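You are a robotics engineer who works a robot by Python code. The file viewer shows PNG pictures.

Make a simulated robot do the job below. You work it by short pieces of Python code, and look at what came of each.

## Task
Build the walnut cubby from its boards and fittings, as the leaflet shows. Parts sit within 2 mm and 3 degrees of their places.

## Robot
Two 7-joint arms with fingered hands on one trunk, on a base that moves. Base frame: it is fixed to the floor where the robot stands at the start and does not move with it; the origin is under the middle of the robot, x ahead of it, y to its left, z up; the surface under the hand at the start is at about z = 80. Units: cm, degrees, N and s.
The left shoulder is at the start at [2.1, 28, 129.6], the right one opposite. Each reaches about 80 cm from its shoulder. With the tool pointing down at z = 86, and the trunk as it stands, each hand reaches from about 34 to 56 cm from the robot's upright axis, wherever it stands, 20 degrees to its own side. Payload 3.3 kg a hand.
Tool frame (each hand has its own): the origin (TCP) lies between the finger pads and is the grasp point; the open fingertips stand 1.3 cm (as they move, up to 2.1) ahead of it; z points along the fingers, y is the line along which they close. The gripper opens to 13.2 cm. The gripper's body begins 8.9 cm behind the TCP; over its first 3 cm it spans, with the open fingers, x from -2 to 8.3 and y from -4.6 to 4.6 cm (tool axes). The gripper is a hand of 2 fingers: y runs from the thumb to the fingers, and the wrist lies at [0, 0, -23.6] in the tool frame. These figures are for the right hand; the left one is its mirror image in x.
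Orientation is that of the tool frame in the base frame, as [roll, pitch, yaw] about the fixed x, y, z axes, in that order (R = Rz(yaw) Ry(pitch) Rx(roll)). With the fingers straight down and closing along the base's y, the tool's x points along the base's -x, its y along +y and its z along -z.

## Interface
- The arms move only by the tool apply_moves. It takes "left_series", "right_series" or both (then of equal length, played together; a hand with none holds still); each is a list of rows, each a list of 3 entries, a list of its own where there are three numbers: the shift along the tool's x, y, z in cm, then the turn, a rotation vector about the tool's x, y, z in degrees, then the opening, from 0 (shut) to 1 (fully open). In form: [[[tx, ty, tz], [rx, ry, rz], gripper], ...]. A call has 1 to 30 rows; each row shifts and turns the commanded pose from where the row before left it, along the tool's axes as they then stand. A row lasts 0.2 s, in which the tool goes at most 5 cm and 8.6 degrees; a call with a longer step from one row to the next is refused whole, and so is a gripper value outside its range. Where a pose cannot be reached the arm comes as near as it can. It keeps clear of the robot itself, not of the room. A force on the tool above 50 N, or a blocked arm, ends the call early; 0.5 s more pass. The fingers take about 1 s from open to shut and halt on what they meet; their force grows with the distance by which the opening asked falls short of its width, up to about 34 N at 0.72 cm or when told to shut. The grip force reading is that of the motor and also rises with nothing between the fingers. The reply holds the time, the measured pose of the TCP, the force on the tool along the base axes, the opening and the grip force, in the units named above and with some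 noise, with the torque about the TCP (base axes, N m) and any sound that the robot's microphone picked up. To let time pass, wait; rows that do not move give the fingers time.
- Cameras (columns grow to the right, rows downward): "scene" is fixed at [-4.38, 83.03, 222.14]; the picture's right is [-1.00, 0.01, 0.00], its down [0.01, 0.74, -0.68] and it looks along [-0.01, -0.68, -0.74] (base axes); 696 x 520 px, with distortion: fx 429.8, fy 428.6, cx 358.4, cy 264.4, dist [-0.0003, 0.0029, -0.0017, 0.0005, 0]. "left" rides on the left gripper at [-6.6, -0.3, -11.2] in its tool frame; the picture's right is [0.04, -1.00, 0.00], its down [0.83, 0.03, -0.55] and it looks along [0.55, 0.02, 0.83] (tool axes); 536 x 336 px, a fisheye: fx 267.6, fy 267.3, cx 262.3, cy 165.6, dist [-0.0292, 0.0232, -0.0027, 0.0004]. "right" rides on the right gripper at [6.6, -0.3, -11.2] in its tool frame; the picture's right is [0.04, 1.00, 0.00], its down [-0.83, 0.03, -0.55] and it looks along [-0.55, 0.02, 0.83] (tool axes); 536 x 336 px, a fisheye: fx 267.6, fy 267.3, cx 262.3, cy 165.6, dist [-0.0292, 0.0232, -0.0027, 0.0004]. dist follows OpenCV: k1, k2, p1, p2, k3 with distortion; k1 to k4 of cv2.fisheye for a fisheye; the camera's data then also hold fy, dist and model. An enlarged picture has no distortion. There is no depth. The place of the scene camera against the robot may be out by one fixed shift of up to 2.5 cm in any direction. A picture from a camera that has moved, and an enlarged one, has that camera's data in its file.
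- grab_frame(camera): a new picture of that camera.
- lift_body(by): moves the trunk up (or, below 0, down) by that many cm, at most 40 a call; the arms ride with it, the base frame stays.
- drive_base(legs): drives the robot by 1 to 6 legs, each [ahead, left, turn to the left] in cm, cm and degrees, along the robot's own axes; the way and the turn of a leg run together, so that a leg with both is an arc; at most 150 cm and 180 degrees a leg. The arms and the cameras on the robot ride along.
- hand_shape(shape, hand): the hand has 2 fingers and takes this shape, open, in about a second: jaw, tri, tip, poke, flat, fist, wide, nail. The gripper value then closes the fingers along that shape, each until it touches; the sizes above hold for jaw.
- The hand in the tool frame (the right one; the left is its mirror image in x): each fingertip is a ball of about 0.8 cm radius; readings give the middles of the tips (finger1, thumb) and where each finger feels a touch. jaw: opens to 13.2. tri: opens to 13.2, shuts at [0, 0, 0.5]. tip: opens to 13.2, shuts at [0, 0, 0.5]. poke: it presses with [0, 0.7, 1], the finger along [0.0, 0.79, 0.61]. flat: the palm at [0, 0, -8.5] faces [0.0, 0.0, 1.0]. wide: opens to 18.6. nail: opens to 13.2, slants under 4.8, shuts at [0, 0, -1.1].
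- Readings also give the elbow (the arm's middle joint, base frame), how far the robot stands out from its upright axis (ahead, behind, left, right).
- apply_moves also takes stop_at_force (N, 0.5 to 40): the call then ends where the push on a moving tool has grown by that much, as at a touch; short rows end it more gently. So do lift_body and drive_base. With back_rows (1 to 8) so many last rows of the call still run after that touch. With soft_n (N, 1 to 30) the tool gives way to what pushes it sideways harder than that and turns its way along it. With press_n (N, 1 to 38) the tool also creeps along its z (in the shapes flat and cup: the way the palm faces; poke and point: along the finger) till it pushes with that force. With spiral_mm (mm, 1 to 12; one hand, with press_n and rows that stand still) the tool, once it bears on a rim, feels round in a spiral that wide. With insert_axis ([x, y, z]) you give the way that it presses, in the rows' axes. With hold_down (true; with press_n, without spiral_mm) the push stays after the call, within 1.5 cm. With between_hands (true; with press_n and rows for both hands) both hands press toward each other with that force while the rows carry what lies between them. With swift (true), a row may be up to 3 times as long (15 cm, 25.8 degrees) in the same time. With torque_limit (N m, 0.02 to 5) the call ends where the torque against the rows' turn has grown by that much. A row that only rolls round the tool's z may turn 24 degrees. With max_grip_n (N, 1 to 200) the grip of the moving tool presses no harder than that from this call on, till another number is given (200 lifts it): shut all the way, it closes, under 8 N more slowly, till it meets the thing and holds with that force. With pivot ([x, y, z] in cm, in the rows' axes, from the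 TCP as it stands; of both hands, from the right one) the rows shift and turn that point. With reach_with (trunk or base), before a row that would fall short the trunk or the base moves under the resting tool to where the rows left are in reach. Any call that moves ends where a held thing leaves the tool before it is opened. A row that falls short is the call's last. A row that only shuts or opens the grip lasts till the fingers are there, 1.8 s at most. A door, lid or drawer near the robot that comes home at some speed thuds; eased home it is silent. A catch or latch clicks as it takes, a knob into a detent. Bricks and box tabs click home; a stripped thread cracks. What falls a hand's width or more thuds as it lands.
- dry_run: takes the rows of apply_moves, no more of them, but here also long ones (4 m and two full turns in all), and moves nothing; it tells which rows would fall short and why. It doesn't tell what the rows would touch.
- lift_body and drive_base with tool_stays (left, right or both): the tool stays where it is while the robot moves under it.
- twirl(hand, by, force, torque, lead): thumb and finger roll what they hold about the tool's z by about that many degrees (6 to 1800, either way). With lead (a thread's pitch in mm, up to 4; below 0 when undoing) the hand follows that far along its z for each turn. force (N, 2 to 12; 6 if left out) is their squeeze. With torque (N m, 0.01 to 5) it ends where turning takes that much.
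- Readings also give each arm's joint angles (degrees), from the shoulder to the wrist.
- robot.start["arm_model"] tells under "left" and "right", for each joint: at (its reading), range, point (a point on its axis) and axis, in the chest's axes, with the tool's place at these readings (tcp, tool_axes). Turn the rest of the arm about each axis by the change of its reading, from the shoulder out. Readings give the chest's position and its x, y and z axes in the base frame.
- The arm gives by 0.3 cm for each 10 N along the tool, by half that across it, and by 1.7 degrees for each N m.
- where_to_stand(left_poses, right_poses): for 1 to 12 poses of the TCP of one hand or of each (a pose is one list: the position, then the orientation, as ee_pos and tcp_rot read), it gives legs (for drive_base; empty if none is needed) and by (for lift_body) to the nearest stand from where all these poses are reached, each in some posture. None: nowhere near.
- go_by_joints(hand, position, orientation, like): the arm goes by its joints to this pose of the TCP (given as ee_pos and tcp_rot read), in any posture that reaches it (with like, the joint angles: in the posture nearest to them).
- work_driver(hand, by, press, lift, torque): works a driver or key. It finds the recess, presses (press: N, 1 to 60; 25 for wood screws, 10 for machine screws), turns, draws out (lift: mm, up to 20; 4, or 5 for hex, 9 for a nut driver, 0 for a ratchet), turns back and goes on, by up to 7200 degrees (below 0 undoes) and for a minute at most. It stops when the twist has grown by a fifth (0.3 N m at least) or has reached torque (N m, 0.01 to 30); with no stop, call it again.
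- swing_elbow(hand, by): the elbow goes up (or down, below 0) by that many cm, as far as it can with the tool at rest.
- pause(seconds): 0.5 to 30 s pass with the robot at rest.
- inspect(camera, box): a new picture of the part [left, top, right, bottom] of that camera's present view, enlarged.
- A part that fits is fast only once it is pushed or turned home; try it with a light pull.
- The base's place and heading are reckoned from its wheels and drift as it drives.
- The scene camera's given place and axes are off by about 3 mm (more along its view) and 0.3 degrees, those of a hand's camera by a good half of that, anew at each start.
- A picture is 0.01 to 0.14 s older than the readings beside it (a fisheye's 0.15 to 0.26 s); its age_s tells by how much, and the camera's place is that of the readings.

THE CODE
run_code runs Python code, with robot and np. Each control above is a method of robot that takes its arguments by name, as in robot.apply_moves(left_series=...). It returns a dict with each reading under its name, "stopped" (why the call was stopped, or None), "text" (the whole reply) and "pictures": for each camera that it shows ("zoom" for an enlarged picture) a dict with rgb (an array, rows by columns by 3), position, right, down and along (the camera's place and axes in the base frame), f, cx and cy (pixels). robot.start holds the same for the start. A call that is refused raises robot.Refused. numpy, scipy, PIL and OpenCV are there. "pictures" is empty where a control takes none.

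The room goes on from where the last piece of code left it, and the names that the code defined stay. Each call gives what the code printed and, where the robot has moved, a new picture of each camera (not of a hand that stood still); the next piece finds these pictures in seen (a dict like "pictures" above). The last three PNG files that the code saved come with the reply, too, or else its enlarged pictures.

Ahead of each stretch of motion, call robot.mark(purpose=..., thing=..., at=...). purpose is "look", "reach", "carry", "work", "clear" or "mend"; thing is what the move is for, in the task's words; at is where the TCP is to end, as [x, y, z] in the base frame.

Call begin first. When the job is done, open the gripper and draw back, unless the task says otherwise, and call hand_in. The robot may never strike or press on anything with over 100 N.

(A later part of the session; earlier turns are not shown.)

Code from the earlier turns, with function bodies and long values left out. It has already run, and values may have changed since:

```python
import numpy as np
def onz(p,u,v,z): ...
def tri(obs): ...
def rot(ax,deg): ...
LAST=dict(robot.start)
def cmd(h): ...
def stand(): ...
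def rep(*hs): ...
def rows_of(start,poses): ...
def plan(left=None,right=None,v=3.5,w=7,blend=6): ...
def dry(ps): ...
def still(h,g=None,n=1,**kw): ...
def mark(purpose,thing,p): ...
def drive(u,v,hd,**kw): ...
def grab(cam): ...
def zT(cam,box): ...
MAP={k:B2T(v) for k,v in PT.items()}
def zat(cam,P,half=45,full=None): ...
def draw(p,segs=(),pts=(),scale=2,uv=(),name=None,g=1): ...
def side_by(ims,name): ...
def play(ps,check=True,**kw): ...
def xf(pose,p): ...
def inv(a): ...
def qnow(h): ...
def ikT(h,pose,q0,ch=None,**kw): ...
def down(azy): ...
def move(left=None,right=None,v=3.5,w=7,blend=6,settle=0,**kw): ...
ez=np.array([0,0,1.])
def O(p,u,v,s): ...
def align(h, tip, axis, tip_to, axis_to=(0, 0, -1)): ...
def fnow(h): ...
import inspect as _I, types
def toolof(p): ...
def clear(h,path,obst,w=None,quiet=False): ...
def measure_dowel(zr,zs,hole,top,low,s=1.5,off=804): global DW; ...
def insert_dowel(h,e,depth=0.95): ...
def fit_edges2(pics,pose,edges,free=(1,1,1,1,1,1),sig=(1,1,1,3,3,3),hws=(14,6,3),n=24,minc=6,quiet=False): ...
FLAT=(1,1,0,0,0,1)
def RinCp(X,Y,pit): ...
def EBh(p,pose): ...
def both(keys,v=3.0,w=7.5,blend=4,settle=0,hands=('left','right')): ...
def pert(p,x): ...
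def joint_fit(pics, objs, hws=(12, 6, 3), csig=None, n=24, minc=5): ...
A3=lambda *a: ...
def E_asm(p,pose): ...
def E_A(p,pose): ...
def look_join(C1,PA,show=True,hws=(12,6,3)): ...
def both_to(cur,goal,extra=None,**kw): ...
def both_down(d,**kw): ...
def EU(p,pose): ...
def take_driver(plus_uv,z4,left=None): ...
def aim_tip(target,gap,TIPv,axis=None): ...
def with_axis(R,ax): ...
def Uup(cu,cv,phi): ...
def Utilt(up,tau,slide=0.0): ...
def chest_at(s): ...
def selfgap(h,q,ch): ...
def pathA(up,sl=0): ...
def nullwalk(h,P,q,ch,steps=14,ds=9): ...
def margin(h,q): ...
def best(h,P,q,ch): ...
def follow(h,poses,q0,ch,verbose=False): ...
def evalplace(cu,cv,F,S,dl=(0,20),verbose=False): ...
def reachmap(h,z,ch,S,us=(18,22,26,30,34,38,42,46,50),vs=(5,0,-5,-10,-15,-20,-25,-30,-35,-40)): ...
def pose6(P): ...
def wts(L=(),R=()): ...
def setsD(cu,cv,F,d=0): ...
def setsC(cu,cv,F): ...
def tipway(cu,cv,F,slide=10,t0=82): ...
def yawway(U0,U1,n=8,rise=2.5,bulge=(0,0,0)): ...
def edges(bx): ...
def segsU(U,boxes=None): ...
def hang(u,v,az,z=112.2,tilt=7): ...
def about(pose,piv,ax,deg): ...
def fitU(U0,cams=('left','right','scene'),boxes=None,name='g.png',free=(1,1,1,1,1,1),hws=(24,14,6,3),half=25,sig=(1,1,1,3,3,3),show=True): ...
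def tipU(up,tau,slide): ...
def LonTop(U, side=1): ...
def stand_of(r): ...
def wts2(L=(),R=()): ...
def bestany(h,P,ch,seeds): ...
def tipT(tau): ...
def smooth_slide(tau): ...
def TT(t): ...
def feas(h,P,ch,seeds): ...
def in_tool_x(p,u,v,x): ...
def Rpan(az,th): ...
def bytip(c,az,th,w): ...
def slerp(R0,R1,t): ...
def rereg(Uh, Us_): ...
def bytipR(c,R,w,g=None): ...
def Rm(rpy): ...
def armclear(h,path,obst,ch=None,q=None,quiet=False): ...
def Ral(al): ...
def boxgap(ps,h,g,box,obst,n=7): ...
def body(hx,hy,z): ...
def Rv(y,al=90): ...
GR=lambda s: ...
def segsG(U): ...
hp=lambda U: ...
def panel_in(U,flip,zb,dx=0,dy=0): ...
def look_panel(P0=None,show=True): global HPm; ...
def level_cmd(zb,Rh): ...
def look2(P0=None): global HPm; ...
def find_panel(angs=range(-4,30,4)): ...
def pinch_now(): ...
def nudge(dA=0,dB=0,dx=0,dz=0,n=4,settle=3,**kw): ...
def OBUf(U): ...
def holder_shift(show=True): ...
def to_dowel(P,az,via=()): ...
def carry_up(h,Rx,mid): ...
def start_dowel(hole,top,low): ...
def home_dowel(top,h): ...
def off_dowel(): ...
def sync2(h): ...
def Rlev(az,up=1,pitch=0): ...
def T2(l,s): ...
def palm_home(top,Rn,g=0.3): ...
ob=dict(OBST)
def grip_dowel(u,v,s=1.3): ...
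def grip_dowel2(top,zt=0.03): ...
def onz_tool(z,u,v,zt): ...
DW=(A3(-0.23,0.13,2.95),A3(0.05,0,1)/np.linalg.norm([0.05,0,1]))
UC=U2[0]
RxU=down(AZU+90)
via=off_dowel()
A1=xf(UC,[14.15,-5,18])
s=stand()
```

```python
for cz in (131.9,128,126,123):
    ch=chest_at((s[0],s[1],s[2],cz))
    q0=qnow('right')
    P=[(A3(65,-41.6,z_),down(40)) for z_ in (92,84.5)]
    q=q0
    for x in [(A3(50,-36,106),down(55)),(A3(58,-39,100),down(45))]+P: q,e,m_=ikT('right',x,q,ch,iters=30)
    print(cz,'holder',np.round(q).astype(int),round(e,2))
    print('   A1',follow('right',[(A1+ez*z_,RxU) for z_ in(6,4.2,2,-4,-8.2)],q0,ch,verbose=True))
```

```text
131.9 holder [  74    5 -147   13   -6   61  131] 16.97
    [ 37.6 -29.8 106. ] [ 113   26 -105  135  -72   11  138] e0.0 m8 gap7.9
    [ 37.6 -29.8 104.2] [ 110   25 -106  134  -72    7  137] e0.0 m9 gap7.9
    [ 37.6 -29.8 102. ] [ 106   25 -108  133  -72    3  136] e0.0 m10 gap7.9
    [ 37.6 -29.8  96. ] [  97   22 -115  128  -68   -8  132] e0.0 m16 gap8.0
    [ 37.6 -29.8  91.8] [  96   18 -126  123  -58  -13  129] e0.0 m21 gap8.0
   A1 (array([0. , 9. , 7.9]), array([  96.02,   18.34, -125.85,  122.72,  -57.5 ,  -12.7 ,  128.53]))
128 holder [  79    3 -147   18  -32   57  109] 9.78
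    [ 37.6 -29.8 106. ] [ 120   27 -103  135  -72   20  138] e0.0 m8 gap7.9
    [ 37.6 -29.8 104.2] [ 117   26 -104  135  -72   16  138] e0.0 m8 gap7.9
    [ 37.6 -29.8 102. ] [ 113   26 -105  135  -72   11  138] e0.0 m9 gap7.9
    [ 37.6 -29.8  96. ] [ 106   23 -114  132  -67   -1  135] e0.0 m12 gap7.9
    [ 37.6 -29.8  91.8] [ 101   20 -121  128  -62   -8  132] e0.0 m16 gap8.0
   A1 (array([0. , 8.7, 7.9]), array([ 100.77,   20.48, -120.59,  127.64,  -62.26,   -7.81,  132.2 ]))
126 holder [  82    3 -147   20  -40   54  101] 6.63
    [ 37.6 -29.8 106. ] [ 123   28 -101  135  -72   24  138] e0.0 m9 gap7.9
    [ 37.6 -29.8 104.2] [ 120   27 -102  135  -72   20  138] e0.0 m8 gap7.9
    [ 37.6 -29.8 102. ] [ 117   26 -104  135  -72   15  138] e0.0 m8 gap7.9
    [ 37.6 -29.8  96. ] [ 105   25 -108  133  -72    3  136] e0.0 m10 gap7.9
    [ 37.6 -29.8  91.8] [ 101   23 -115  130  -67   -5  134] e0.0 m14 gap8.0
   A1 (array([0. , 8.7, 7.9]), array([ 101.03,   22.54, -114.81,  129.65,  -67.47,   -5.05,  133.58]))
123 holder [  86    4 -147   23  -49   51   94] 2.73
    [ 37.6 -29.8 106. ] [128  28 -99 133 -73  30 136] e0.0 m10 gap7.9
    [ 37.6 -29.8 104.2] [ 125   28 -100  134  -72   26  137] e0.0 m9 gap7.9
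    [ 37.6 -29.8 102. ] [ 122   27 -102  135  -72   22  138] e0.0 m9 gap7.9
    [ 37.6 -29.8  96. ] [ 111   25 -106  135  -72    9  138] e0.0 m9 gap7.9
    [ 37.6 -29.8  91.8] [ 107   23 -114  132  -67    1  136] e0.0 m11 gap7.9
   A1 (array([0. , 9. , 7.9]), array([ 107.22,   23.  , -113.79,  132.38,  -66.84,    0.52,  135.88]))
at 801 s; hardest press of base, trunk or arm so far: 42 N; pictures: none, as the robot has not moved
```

```python
for cz in (131.9,127,124,121):
    ch=chest_at((s[0],s[1],s[2],cz)); print(cz)
    follow('right',[(A3(50,-36,106),down(55)),(A3(58,-39,100),down(45)),(A3(62,-41,94),down(40)),(A3(65,-41.6,90),down(40)),(A3(65,-41.6,87),down(40)),(A3(65,-41.6,84.5),down(40))],qnow('right'),ch,verbose=True)
```

```text
131.9
    [ 50. -36. 106.] [ 121   28 -129  106  -60   20  111] e0.0 m18 gap18.9
    [ 58. -39. 100.] [ 105   23 -128   75  -62   22  100] e0.0 m19 gap20.2
    [ 62. -41.  94.] [  91   15 -126   44  -63   26   87] e0.0 m20 gap18.3
    [ 65.  -41.6  90. ] [  81    3 -147   20  -39   54  103] e7.2 m0 gap14.8
    [ 65.  -41.6  87. ] [  77    3 -147   15  -25   59  115] e12.3 m0 gap14.2
    [ 65.  -41.6  84.5] [  74    5 -147   13   -6   61  131] e17.0 m0 gap14.5
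127
    [ 50. -36. 106.] [ 126   29 -125  105  -67   26  109] e0.0 m17 gap18.4
    [ 58. -39. 100.] [ 111   24 -126   76  -68   25   98] e0.0 m16 gap19.9
    [ 62. -41.  94.] [  99   17 -129   52  -65   29   91] e0.0 m17 gap18.8
    [ 65.  -41.6  90. ] [  88    5 -147   25  -53   50   92] e1.2 m0 gap15.7
    [ 65.  -41.6  87. ] [  84    3 -147   21  -45   52   97] e4.6 m0 gap15.1
    [ 65.  -41.6  84.5] [  80    3 -147   19  -36   55  105] e8.1 m0 gap14.6
124
    [ 50. -36. 106.] [ 131   28 -126  104  -67   32  108] e0.0 m16 gap17.7
    [ 58. -39. 100.] [ 116   23 -128   76  -69   30   98] e0.0 m15 gap19.2
    [ 62. -41.  94.] [ 104   17 -132   55  -65   32   93] e0.0 m15 gap18.6
    [ 65.  -41.6  90. ] [  91    4 -146   23  -61   50   85] e0.0 m1 gap15.6
    [ 65.  -41.6  87. ] [  88    5 -147   25  -53   50   92] e1.2 m0 gap15.7
    [ 65.  -41.6  84.5] [  84    4 -147   22  -47   52   96] e3.9 m0 gap15.2
121
    [ 50. -36. 106.] [ 136   26 -127  102  -68   37  107] e0.0 m16 gap17.0
    [ 58. -39. 100.] [ 120   21 -130   76  -69   34   98] e0.0 m14 gap18.3
    [ 62. -41.  94.] [ 107   17 -130   54  -70   33   90] e0.0 m13 gap18.3
    [ 65.  -41.6  90. ] [  95    5 -144   25  -65   50   82] e0.0 m2 gap15.8
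    [ 65.  -41.6  87. ] [  91    4 -146   23  -61   50   85] e0.0 m1 gap15.6
    [ 65.  -41.6  84.5] [  89    5 -147   26  -54   49   91] e0.8 m0 gap15.8
at 801 s; hardest press of base, trunk or arm so far: 42 N; pictures: none, as the robot has not moved
```

```python
for st in [(10.3,-12.4,7,131.9),(10.4,-16,8,131.9),(10.4,-17,9,131.9),(10.4,-19,10,131.9)]:
    ch=chest_at(st); print(st)
    print('  ',follow('right',[(A3(50,-36,106),down(55)),(A3(58,-39,100),down(45)),(A3(62,-41,94),down(40)),(A3(65,-41.6,90),down(40)),(A3(65,-41.6,87),down(40)),(A3(65,-41.6,84.4),down(40))],qnow('right'),ch))
    print('   A1',follow('right',[(A1+ez*z_,RxU) for z_ in(6,4.2,2,-4,-8.2)],qnow('right'),ch))
```

```text
(10.3, -12.4, 7, 131.9)
   (array([ 2.8,  0. , 15.4]), array([  73.29,    8.31, -147.  ,   17.41,  -38.3 ,   47.38,  100.31]))
   A1 (array([0. , 3. , 6.7]), array([  91.85,   25.08, -121.51,  127.8 ,  -63.64,  -17.04,  132.81]))
(10.4, -16, 8, 131.9)
   (array([ 0. ,  1.4, 14.3]), array([  72.58,    5.17, -145.64,   15.36,  -45.53,   44.14,   96.51]))
   A1 (array([0. , 5.7, 6. ]), array([  92.2 ,   17.78, -121.  ,  125.19,  -63.1 ,  -15.34,  138.73]))
(10.4, -17, 9, 131.9)
   (array([ 0. ,  7.2, 14.5]), array([  72.92,    5.88, -139.81,   16.25,  -50.13,   39.76,   92.51]))
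   A1 (array([0. , 5.9, 6. ]), array([  92.2 ,   16.46, -120.91,  124.97,  -63.09,  -15.2 ,  140.85]))
(10.4, -19, 10, 131.9)
   (array([ 0. , 11.7, 14.3]), array([  73.13,    5.41, -135.25,   16.88,  -53.45,   35.93,   90.99]))
   A1 (array([0. , 8. , 6.1]), array([  92.21,   13.2 , -120.36,  123.24,  -63.06,  -14.18,  143.63]))
at 801 s; hardest press of base, trunk or arm so far: 42 N; pictures: none, as the robot has not moved
```

```python
fs=grab('scene'); zb=zT('scene',[265,380,400,475]); draw(zb,scale=1.5,name='a.png')
for st in [(10.4,-17,11,131.9),(10.4,-18,11.5,131.9)]:
    ch=chest_at(st); print(st)
    print('  ',follow('right',[(A3(50,-36,106),down(55)),(A3(58,-39,100),down(45)),(A3(62,-41,94),down(40)),(A3(65,-41.6,90),down(40)),(A3(65,-41.6,87),down(40)),(A3(65,-41.6,84.4),down(40))],qnow('right'),ch))
    print('   A1',follow('right',[(A1+ez*z_,RxU) for z_ in(6,4.2,2,-4,-8.2)],qnow('right'),ch))
for u_,v_ in[(282,440),(290,455),(375,460),(386,445),(387,385)]: print(u_,v_,[(rot([0,0,1],-s[2])@(onz(fs,u_,v_,z_)-A3(s[0],s[1],0))).round(1) for z_ in(3,15)])
```

```text
(10.4, -17, 11, 131.9)
   (array([ 0. , 18.8, 16.6]), array([  74.46,   12.66, -125.29,   23.98,  -56.96,   26.65,   85.44]))
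   A1 (array([0. , 3.8, 5.4]), array([  92.1 ,   17.95, -121.44,  127.04,  -63.22,  -16.5 ,  143.16]))
(10.4, -18, 11.5, 131.9)
   (array([ 0. , 19.2, 16.5]), array([  74.3 ,   12.67, -122.4 ,   24.32,  -58.5 ,   24.18,   84.77]))
   A1 (array([0. , 4.7, 5.2]), array([  92.13,   16.27, -121.17,  126.21,  -63.18,  -15.97,  144.63]))
282 440 [array([25.9, 18.5,  3. ]), array([23.3, 22.8, 15. ])]
290 455 [array([20.5, 25.5,  3. ]), array([18.2, 29.4, 15. ])]
375 460 [array([-21.5,  24.4,   3. ]), array([-21.5,  28.4,  15. ])]
386 445 [array([-26.6,  16.8,   3. ]), array([-26.3,  21.1,  15. ])]
387 385 [array([-25.9, -15.9,   3. ]), array([-25.6,  -9.7,  15. ])]
at 801 s; hardest press of base, trunk or arm so far: 42 N; pictures: a.png
```

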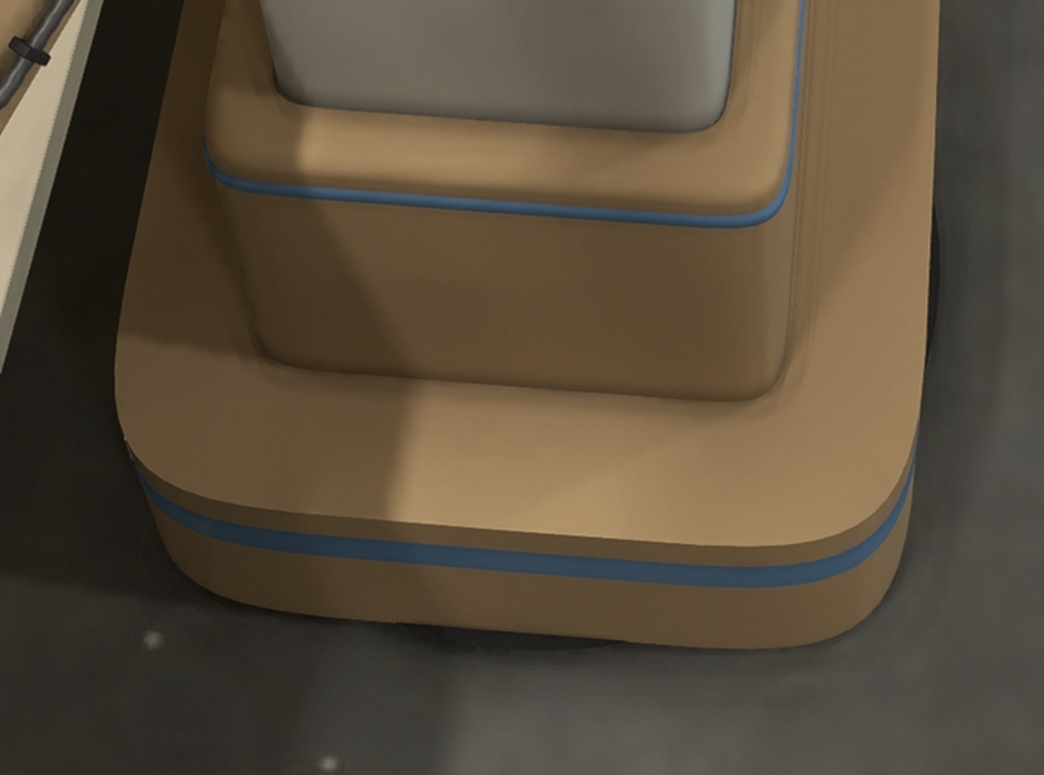

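```python
via=off_dowel(); move(right=via,blend=2)
mark('reach','dowel',A3(65,-41.6,84.5)); drive(10.4,-17,10); rep('right')
Us,pics=fitU(UC,['scene'],free=FLAT,show=False); print(Us[0])
Uh,pics=fitU(Us,['right','left'],free=FLAT,show=True); print(Uh[0])
```

```text
>> hardest press of base, trunk or arm so far: 42 N
>> hardest press of base, trunk or arm so far: 42 N
R p [ 47.57 -33.43 106.53] z [-0.0, 0.004, -1.0] y [0.33, 0.944, 0.003] | lag [0. 0. 0.] [0. 0. 0.] | F [-0.2 -0.6 -0.8] M [-0.04  0.02  0.02] open 3.73 grip 0.0 q [ 117   31 -114  120  -70   15  116]
t 804.4 stand [ 10.39 -17.38  10.11 132.06] stopped None
fit: d [-0.01 -0.    0.    0.    0.   -0.01] inliers 241/242
[ 48.51 -19.49  82.05]
fit: d [ 0.06 -0.44  0.    0.    0.    0.01] inliers 228/228
[ 48.58 -19.93  82.05]
at 804 s; hardest press of base, trunk or arm so far: 42 N; pictures: scene, right, left, g.png
```

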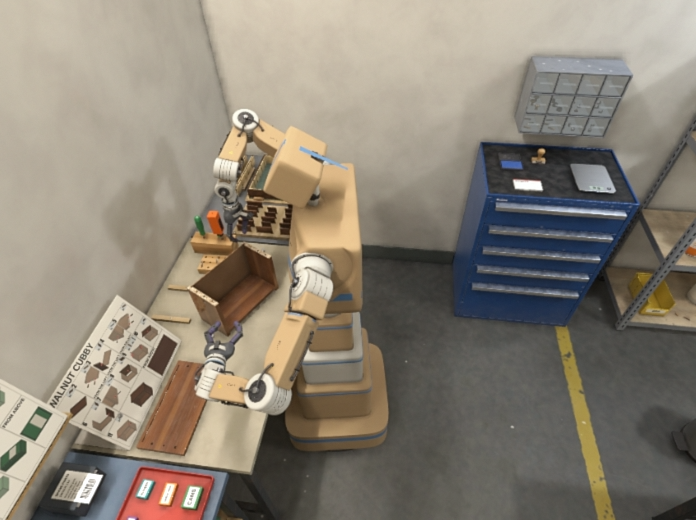

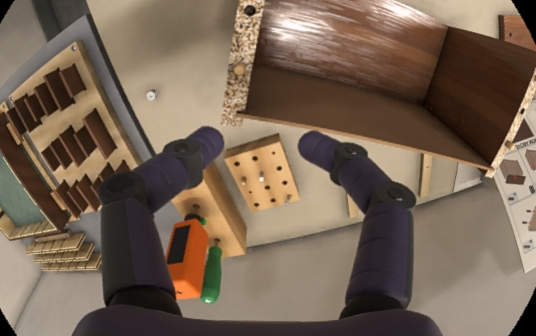

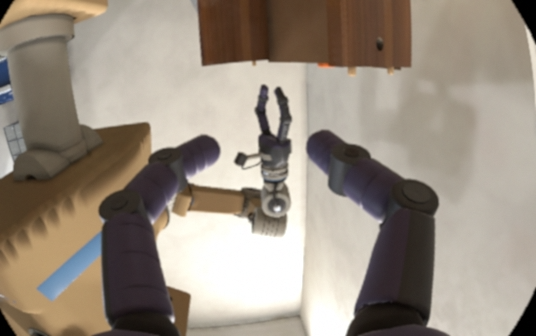

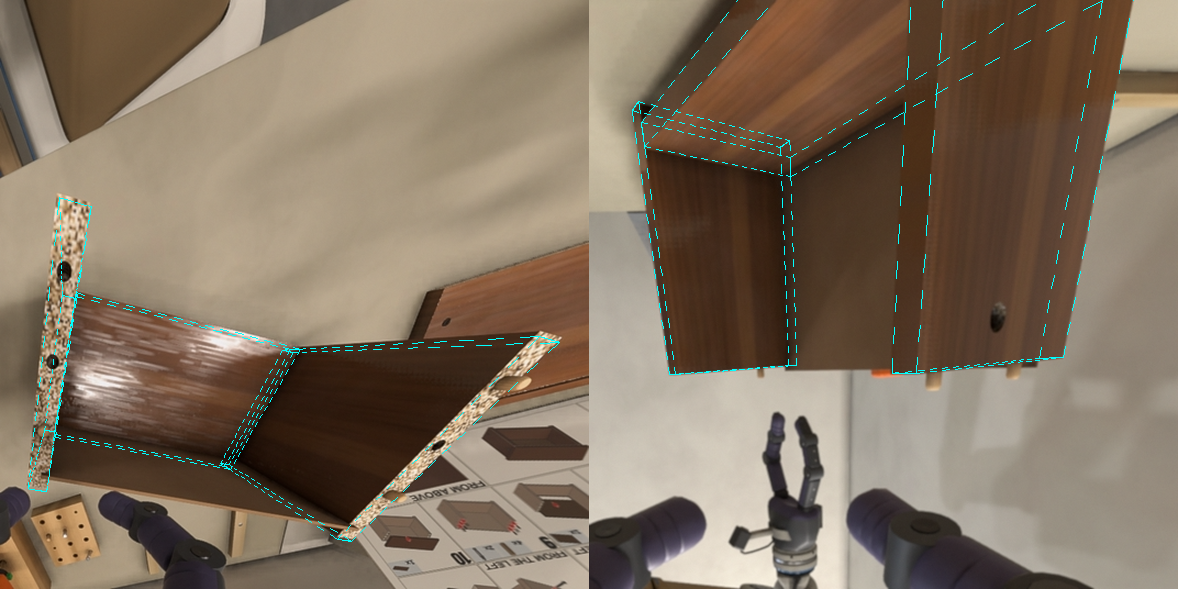

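```python
rereg(Uh,Us); UC=Us; ob.update(OBUf(UC))
zr=zat('right',[A3(61,-43,83),A3(72,-34,85),A3(61,-34,83),A3(72,-43,85)],3); zs=zat('scene',[A3(61,-43,82),A3(72,-34,84)],6)
side_by([draw(zr,scale=1.5,pts=[A3(65,-41.6,84.45),A3(65,-41.6,83.07)]),draw(zs,scale=1.5,pts=[A3(65,-41.6,84.45),A3(65,-41.6,83.07)])],'a.png')
```

```text
rereg: yaw 0.01 shift at object [ 0.06 -0.44  0.  ]
at 804 s; hardest press of base, trunk or arm so far: 42 N; pictures: a.png
```

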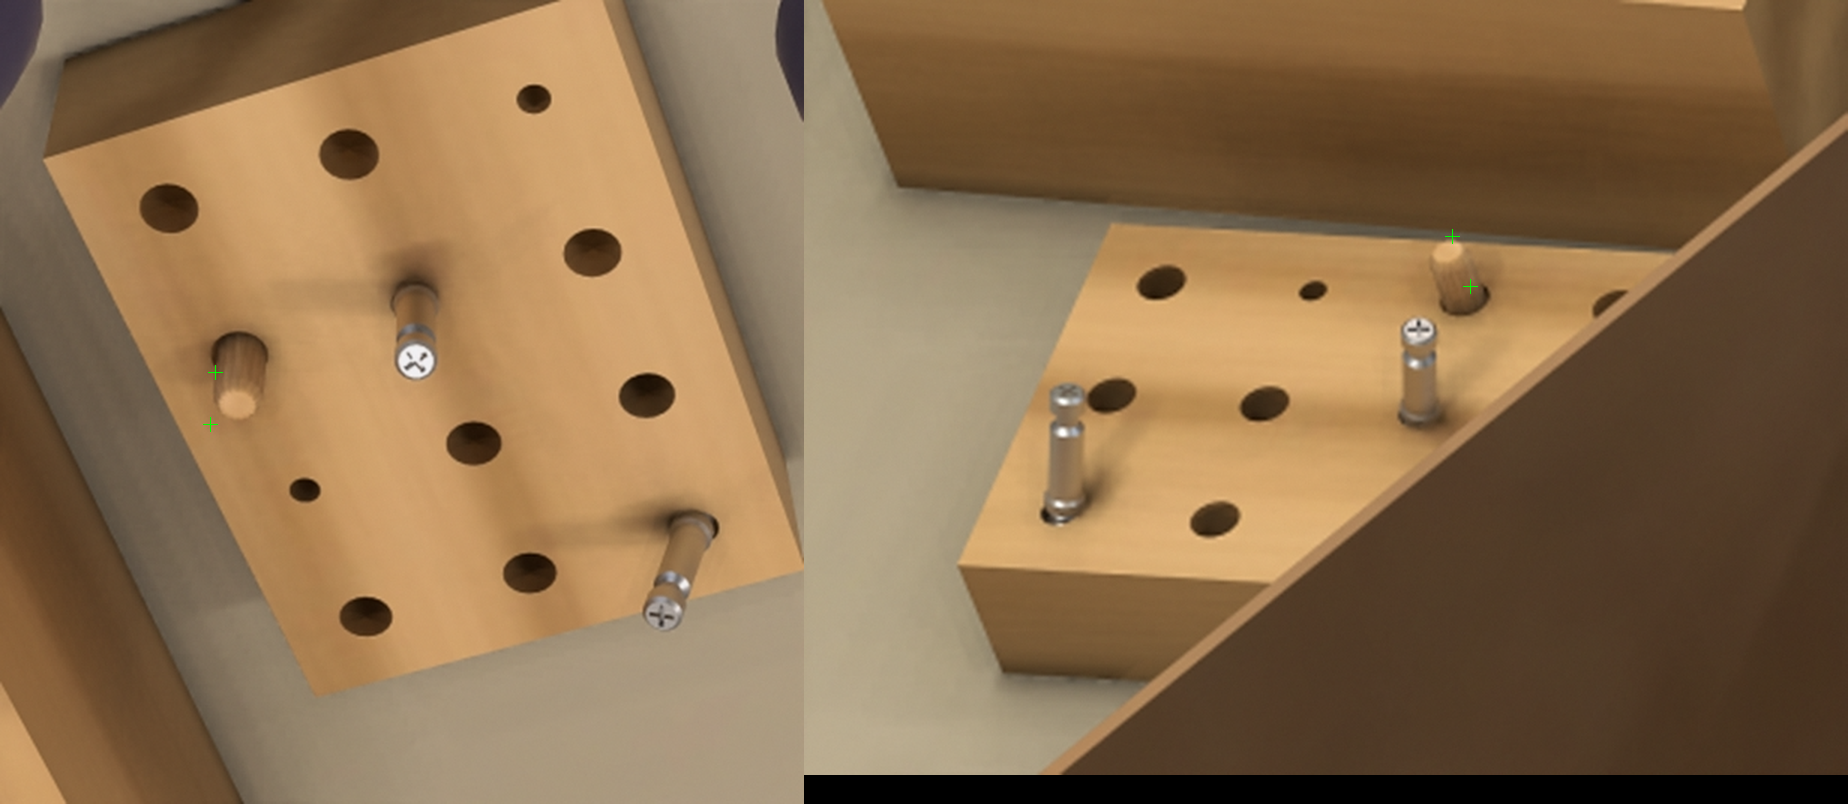

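```python
T2=lambda a:tri([O(zr,a[0],a[1],1.5),O(zs,a[2]-804,a[3],1.5)])
for k,a in dict(d10=(238,403,1447,252),d10h=(240,356,1464,298),b1=(415,360,1419,329),b1f=(415,301,1420,412),b2=(662,615,1068,393),b2f=(693,527,1063,506)).items():
    P_,r_=T2(a); MAP['n_'+k]=P_; print(k,P_,r_, 'R-only',onz(zr,a[0]/1.5,a[1]/1.5,{'d10':84.45,'d10h':83.07,'b1':85.85,'b2':85.85}.get(k,83.2)))
P=onz(zr,238/1.5,403/1.5,84.45); Rn=down(40)
pd=np.r_[P[:2],84.55]; mark('reach','dowel',pd)
ps=plan(right=[(A3(55,-37,104.5),down(60),0.2),(pd+ez*7+[-1.5,0.7,0],Rn,0.13),(pd+ez*1.4,Rn,0.13)],blend=4); ps['right']+=[ps['right'][-1]]*3
clear('right',ps['right'],ob); armclear('right',ps['right'][::2],ob); dry(ps)
```

```text
d10 [ 64.82 -41.07  84.5 ] [0.108, 0.108] R-only [ 64.73 -41.05  84.45]
d10h [ 64.84 -41.11  83.19] [0.095, 0.095] R-only [ 64.81 -41.12  83.07]
b1 [ 63.91 -37.87  85.82] [0.111, 0.111] R-only [ 63.75 -37.83  85.85]
b1f [ 64.63 -38.08  83.22] [0.106, 0.106] R-only [ 64.51 -38.06  83.2 ]
b2 [ 69.99 -35.59  85.74] [0.087, 0.087] R-only [ 69.77 -35.54  85.85]
b2f [ 70.56 -34.98  83.17] [0.115, 0.115] R-only [ 70.38 -34.94  83.2 ]
right {'driver': (1.7, 13, [0.0, 0.0, -16.0]), 'manual': (5.8, 10, [-3.0, -0.3, -13.5]), 'stand': (1.9, 10, [0.0, -2.9, -1.5]), 'holder': (1.5, 10, [0.0, 1.7, 0.5]), 'table': (4.6, 13, [0.0, 1.7, 0.5]), 'A': (4.5, 1, [0.0, -2.4, 0.5]), 'panel': (4.3, 1, [0.0, 2.4, 0.5])}
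right arm {'driver': (2.2, 5), 'manual': (7.0, 6)}
dry(14): every row is in reach
right fingertips at the last pose, as now bent (base frame): [[61.7, -48.2, 85.4], [57.1, -51.1, 85.4]]
at 804 s; hardest press of base, trunk or arm so far: 42 N; pictures: scene
```

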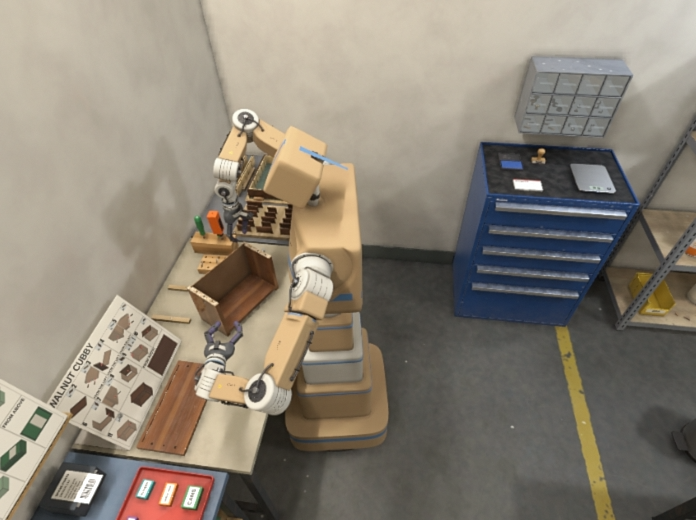

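```python
play(ps); rep('right')
zB=zT('right',[222,85,302,165]); t=toolof(zB); print(t[0])
draw(zB,scale=1.3,pts=[xf(t,[0,0,t[0][2]-84.45]),xf(t,[0,0,t[0][2]-83.07])],name='a.png')
```

```text
>> hardest press of base, trunk or arm so far: 42 N
R p [ 64.53 -40.9   86.04] z [-0.004, -0.001, -1.0] y [0.767, 0.642, -0.003] | lag [-0.2   0.14  0.09] [-0.1  0.2 -0.1] | F [-0.2 -0.4  0.5] M [-0.03 -0.03  0.  ] open 1.59 grip 0.0 q [  81   17 -127   41  -56   22   94]
t 808.0 stand [ 10.33 -16.92  10.1  131.82] stopped None
[ 64.78 -40.85  85.88]
at 808 s; hardest press of base, trunk or arm so far: 42 N; pictures: scene, right, a.png
```

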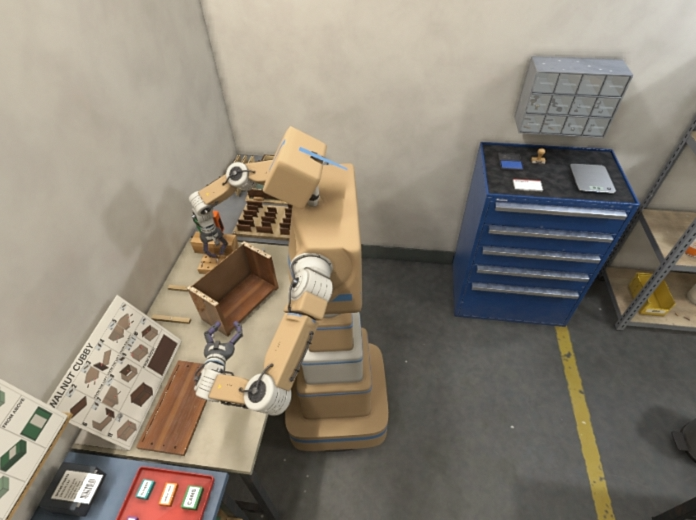

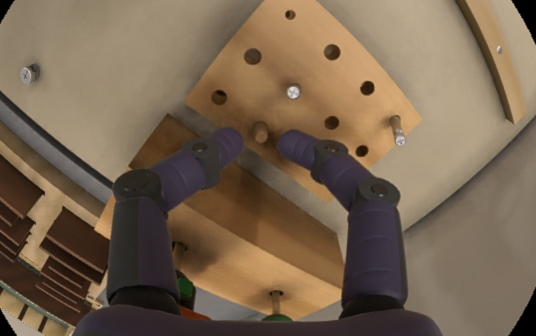

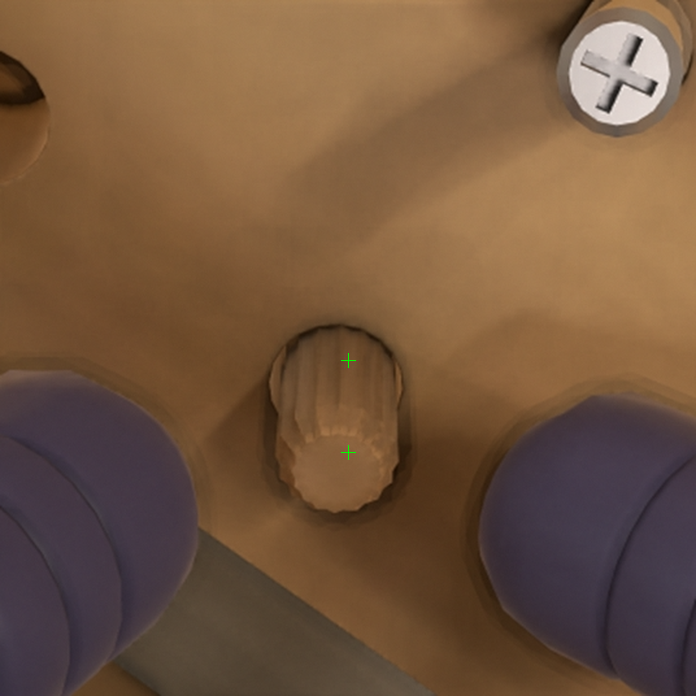

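```python
top=onz(zB,337/1.3,474/1.3,84.45); pd=top+ez*0.1; p,R=cmd('right'); tgt=p+(pd-t[0]); print(tgt-p)
move(right=[(tgt+ez*0.6,R,0.115),(tgt,R,0.11)],v=0.5,blend=0.2,settle=2)
zz=zT('right',[222,100,302,180]); tt=toolof(zz); print(tt[0]-pd,fnow('right'),[l for l in LAST['text'].split('\n') if 'touch' in l]); draw(zz,scale=1.3,pts=[xf(tt,[0,0,0.1]),xf(tt,[0,0,1.48])],name='a.png')
```

```text
[ 0.04 -0.17 -1.33]
>> hardest press of base, trunk or arm so far: 42 N
[-0.   -0.07 -0.15] [ 0.04 -0.3   0.  ] ['right_touch: [[-0.22, 1.44, 1.5], -]']
at 810 s; hardest press of base, trunk or arm so far: 42 N; pictures: scene, right, a.png
```

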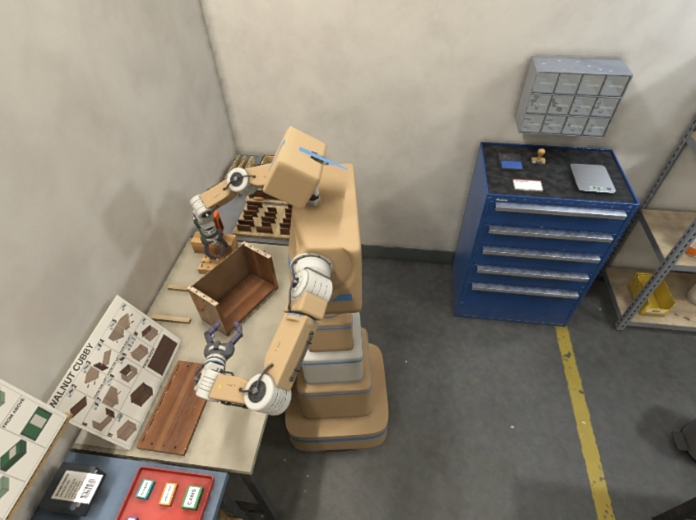

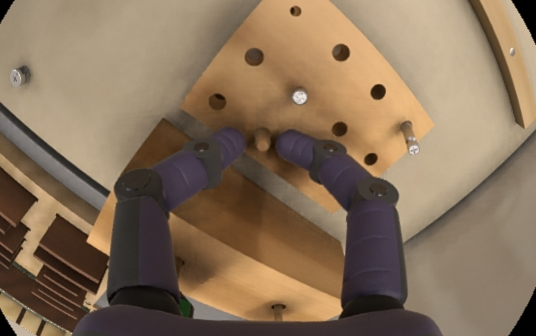

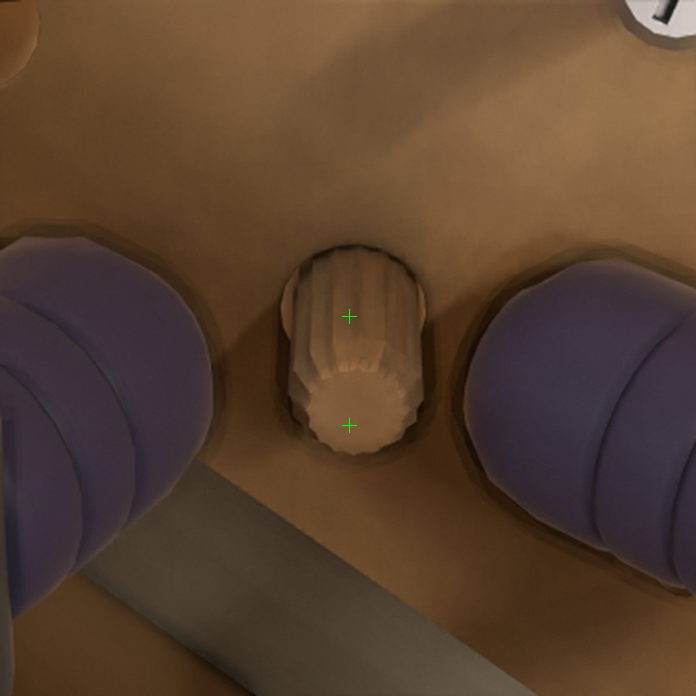

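```python
p,R=cmd('right'); q=p+R[:,0]*0.07+ez*0.07
play({'right':[(q,R,0.11),(q,R,0.11),(q,R,0.0),(q,R,0.0),(q,R,0.0)]},check=False,max_grip_n=13); print(LAST['right_opening'],LAST['right_grip_force'],LAST.get('right_touch'),fnow('right'),LAST['right_fingertips'])
zz=zT('right',[222,100,302,180]); tt=toolof(zz); print(tt[0]); draw(zz,scale=1.3,pts=[xf(tt,[0,0,0.1]),xf(tt,[0,0,1.48])],name='a.png')
```

```text
>> hardest press of base, trunk or arm so far: 42 N
0.44 13.0 [[0.0, 0.41, 0.51], [-0.05, -0.41, 0.6]] [0.81 0.01 0.5 ] [[-0.05, 0.98, 0.56], [0.03, -0.89, 0.44]]
[ 64.61 -41.03  84.56]
at 811 s; hardest press of base, trunk or arm so far: 42 N; pictures: scene, right, a.png
```

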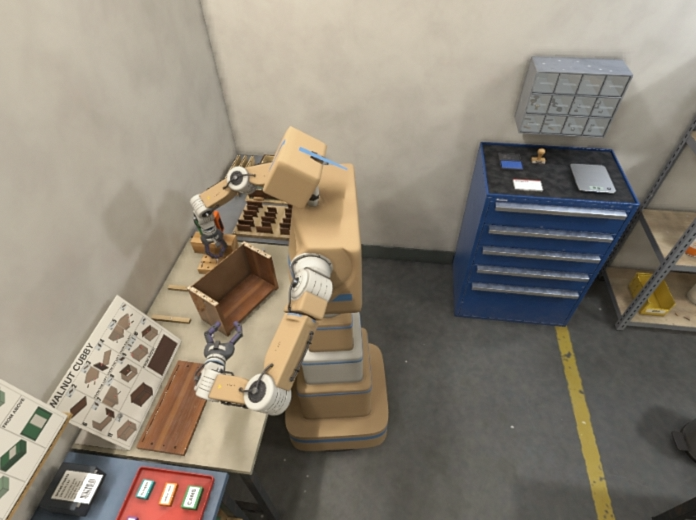

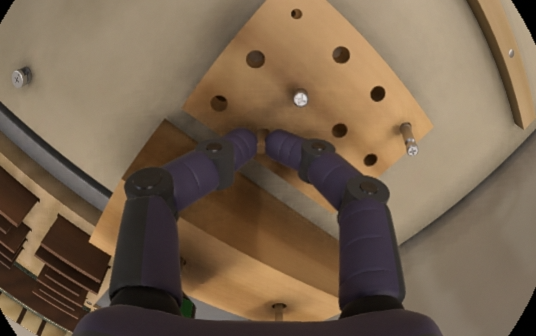

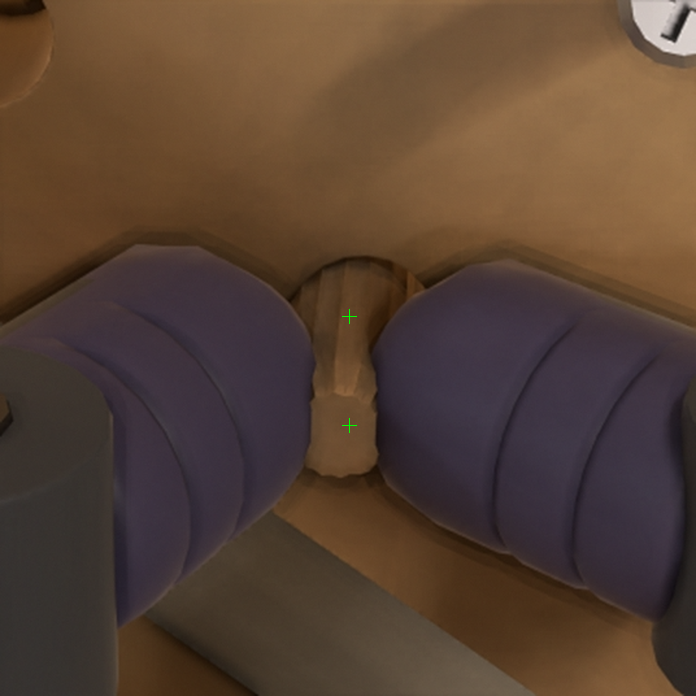

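```python
z4,zs=carry_up(xf(UC,[14.15,-5,18]),RxU,[(A3(55,-38.5,105.8),down(52))])
```

```text
right {'driver': (3.3, 0, [0.0, -2.4, -10.7]), 'stand': (5.2, 0, [0.0, -1.2, 0.5]), 'A': (2.9, 15, [0.0, -1.2, 0.5]), 'panel': (4.1, 8, [0.0, 1.2, 0.5])}
right arm {'driver': (5.6, 0)}
held {'A': (2.4, 10), 'panel': (2.6, 8)}
>> hardest press of base, trunk or arm so far: 42 N
R p [ 37.62 -29.58 104.17] z [-0.005, -0.001, -1.0] y [0.462, 0.887, -0.003] | lag [ 0.05  0.18 -0.08] [-0.1  0.3 -0.1] | F [0.6 1.1 0.4] M [0.02 0.01 0.  ] open 0.4 grip 13.1 q [ 113   21 -108  140  -68    7  154]
t 815.9 stand [ 10.33 -16.92  10.1  131.88] stopped None
at 816 s; hardest press of base, trunk or arm so far: 42 N; pictures: scene, right, a.png
```

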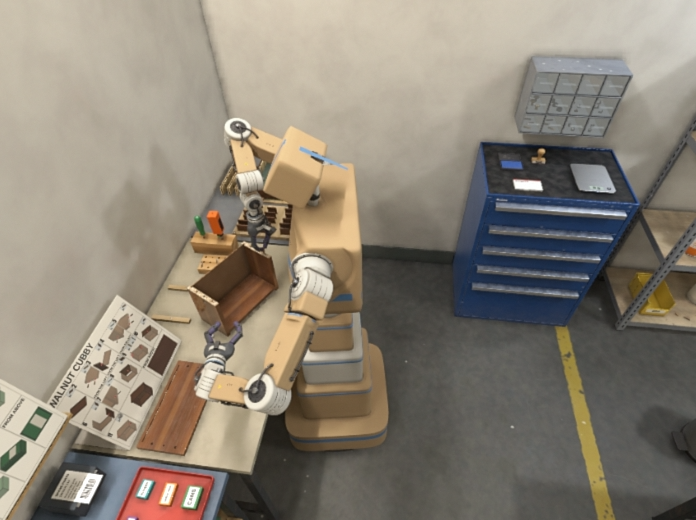

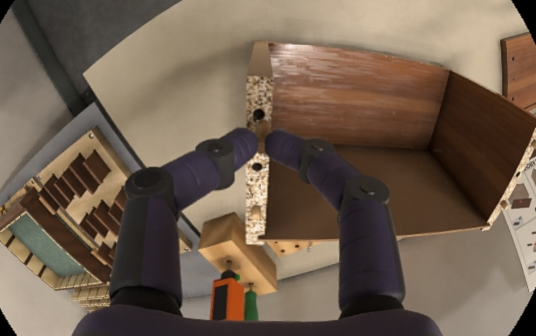

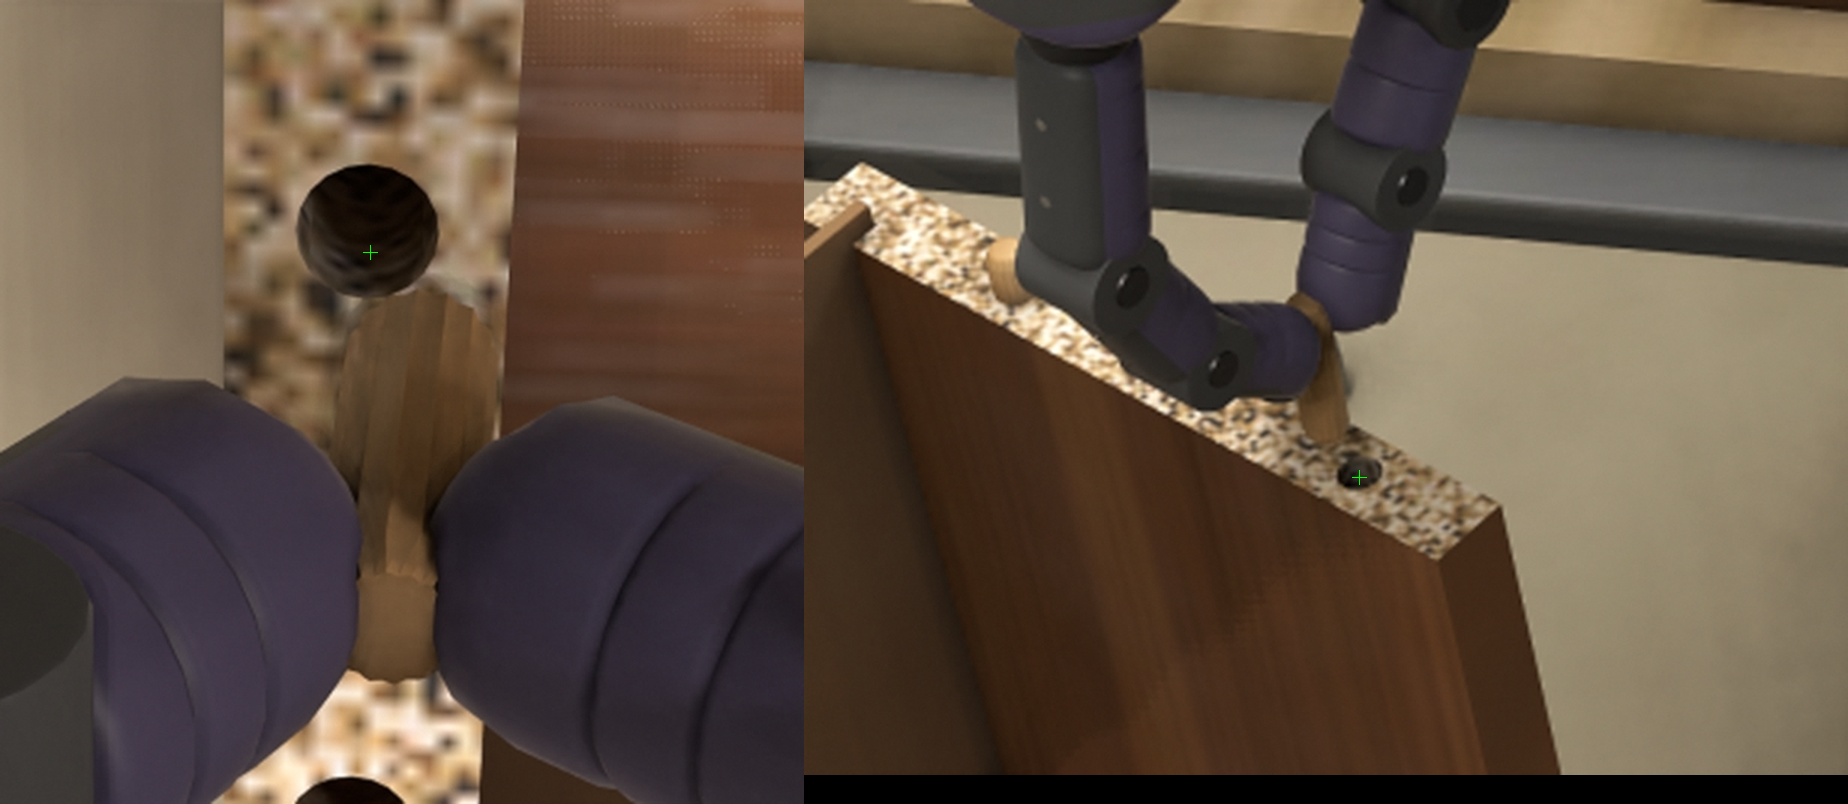

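```python
hT=measure_dowel(z4,zs,(368,231,1359,471),(394,628,1304,304),(420,353,1324,423)); t=toolof(z4)
hR=onz(z4,368/1.5,231/1.5,100.05); print('hole R-only',hR,'in tool',xf(inv(t),hR),'tri in tool',xf(inv(t),hT))
a=onz_tool(z4,394/1.5,628/1.5,0.1); b=onz_tool(z4,420/1.5,353/1.5,2.95); ax_=(b-a)/np.linalg.norm(b-a); print(a,b,ax_)
axm=(ax_+DW[1]); axm/=np.linalg.norm(axm)
dtri=(DW[0]-xf(inv(t),hT))[:2]; dR=(b+ax_*0.1-xf(inv(t),hR))[:2]; print('tip-hole tri',dtri,'R',dR)
DW=(b+ax_*0.1+np.r_[(dtri-dR)/2,0],axm); h=hR
tip=xf(t,DW[0]); ax=t[1]@DW[1]
g_=align('right',tip,ax,h+ez*0.45); mark('carry','dowel',g_[0]-ez*1.3)
move(right=[(g_[0],g_[1])],v=0.5,w=2,settle=2); rep('right')
z5=zT('right',[232,100,292,160]); t=toolof(z5); e=xf(t,DW[0])-h; print('e',e,fnow('right'))
zs=zat('scene',[h+ez*1.5],6)
side_by([draw(z5,scale=1.5,pts=[h,xf(t,DW[0]),xf(t,DW[0])-ez*e[2]]),draw(zs,scale=1.5)],'a.png')
```

```text
hole (array([ 37.44, -29.67, 100.28]), [0.076, 0.076]) len 2.70 tip in tool [-0.04  0.15  2.72] axis [0.01 0.06 1.  ] top in tool [-0.06 -0.01 -0.08] [0.097, 0.097] [0.129, 0.129]
hole R-only [ 37.44 -29.72 100.05] in tool [ 0.1  -0.19  4.14] tri in tool [ 0.13 -0.15  3.92]
[-0.06 -0.04  0.1 ] [-0.06  0.1   2.95] [-0.    0.05  1.  ]
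tip-hole tri [-0.16  0.3 ] R [-0.16  0.29]
>> hardest press of base, trunk or arm so far: 42 N
R p [ 37.36 -29.78 103.6 ] z [-0.016, -0.05, -0.999] y [0.461, 0.886, -0.052] | lag [ 0.03  0.02 -0.02] [-0.1 -0.  -0.1] | F [-0.1  0.1  0.1] M [-0.01 -0.03  0.04] open 0.4 grip 13.3 q [ 112   18 -108  138  -69    8  155]
t 816.8 stand [ 10.33 -16.92  10.1  131.88] stopped None
e [-0.01 -0.13  0.52] [-0.11  0.09  0.1 ]
at 817 s; hardest press of base, trunk or arm so far: 42 N; pictures: scene, right, a.png
```

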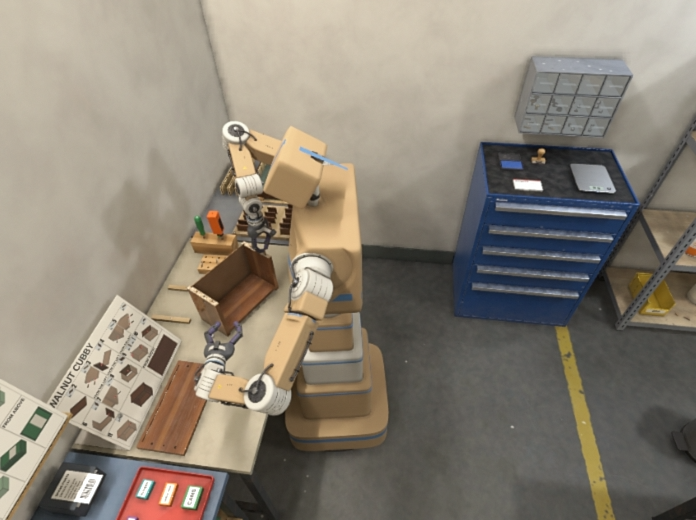

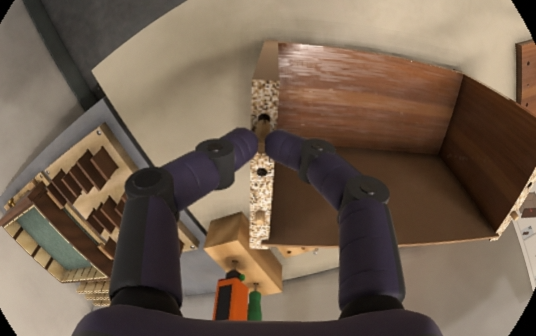

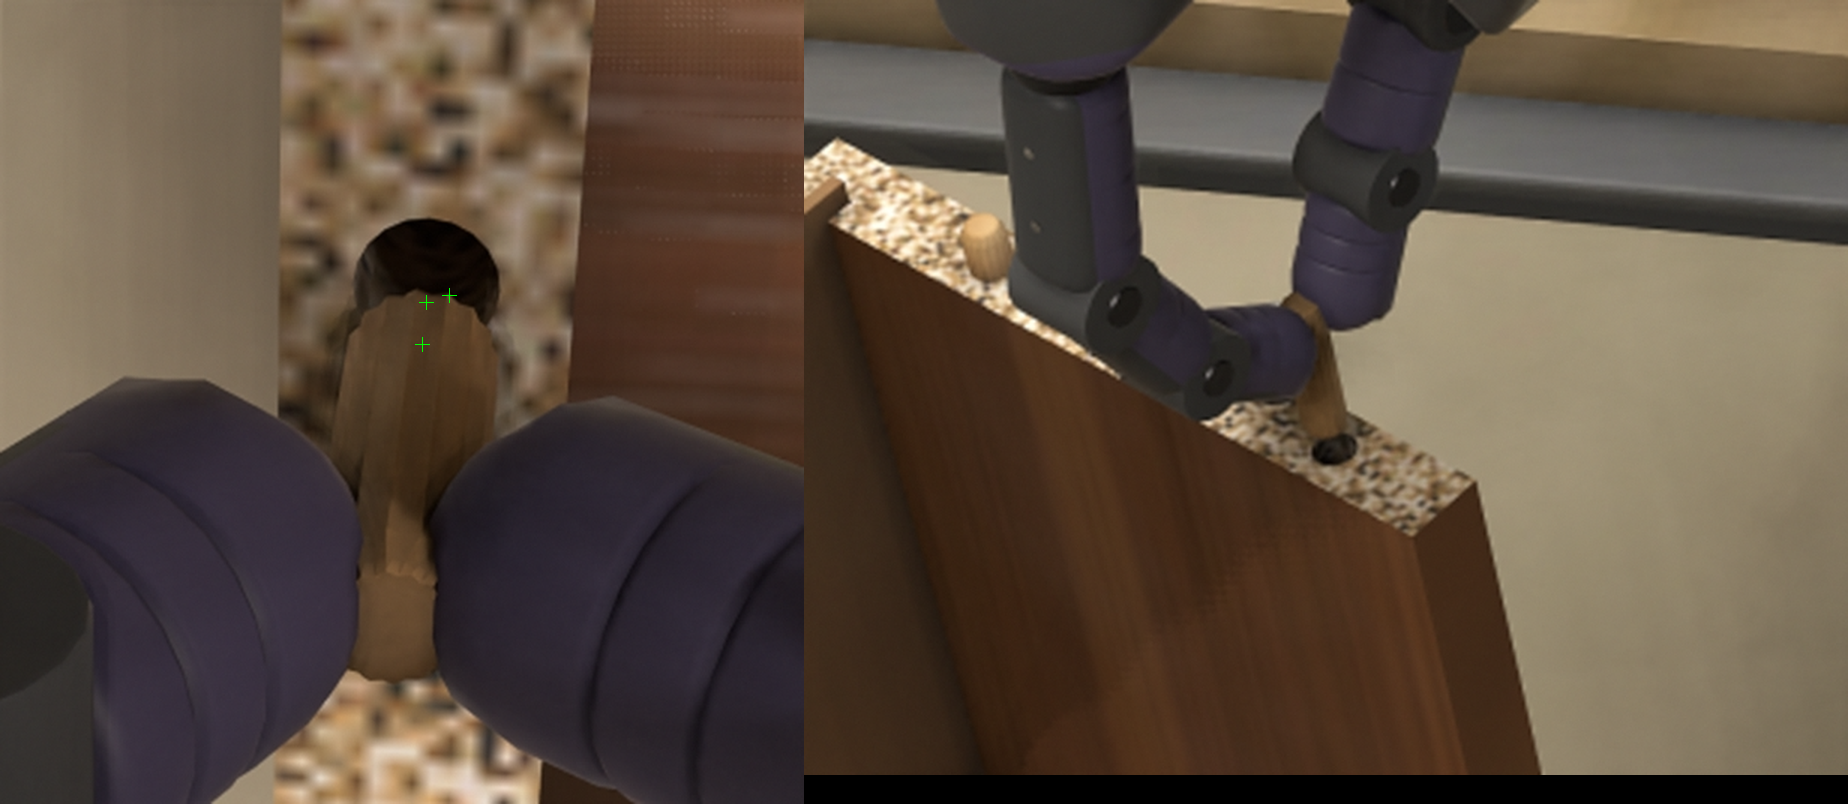

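```python
h=onz(z5,426/1.5,284/1.5,100.05); e=xf(t,DW[0])-h; print(e)
z6,zs6=insert_dowel(h,e*[0.4,0.4,1],depth=0.9)
```

```text
[ 0.1  -0.04  0.52]
>> hardest press of base, trunk or arm so far: 42 N
R p [ 37.37 -29.61 102.53] z [-0.012, -0.051, -0.999] y [0.46, 0.886, -0.051] | lag [0.08 0.16 0.34] [-0.1 -0.2 -0. ] | F [ 0.2 -0.8  9. ] M [ 0.   -0.03  0.  ] open 0.45 grip 12.9 q [ 110   17 -110  137  -69    5  154]
t 818.7 stand [ 10.33 -16.92  10.1  131.88] stopped None
[[0.08, 0.42, 0.52], [-0.11, -0.44, 0.4]]
tip-hole [ 0.13  0.17 -0.74]
at 819 s; hardest press of base, trunk or arm so far: 42 N; pictures: scene, right, a.png
```

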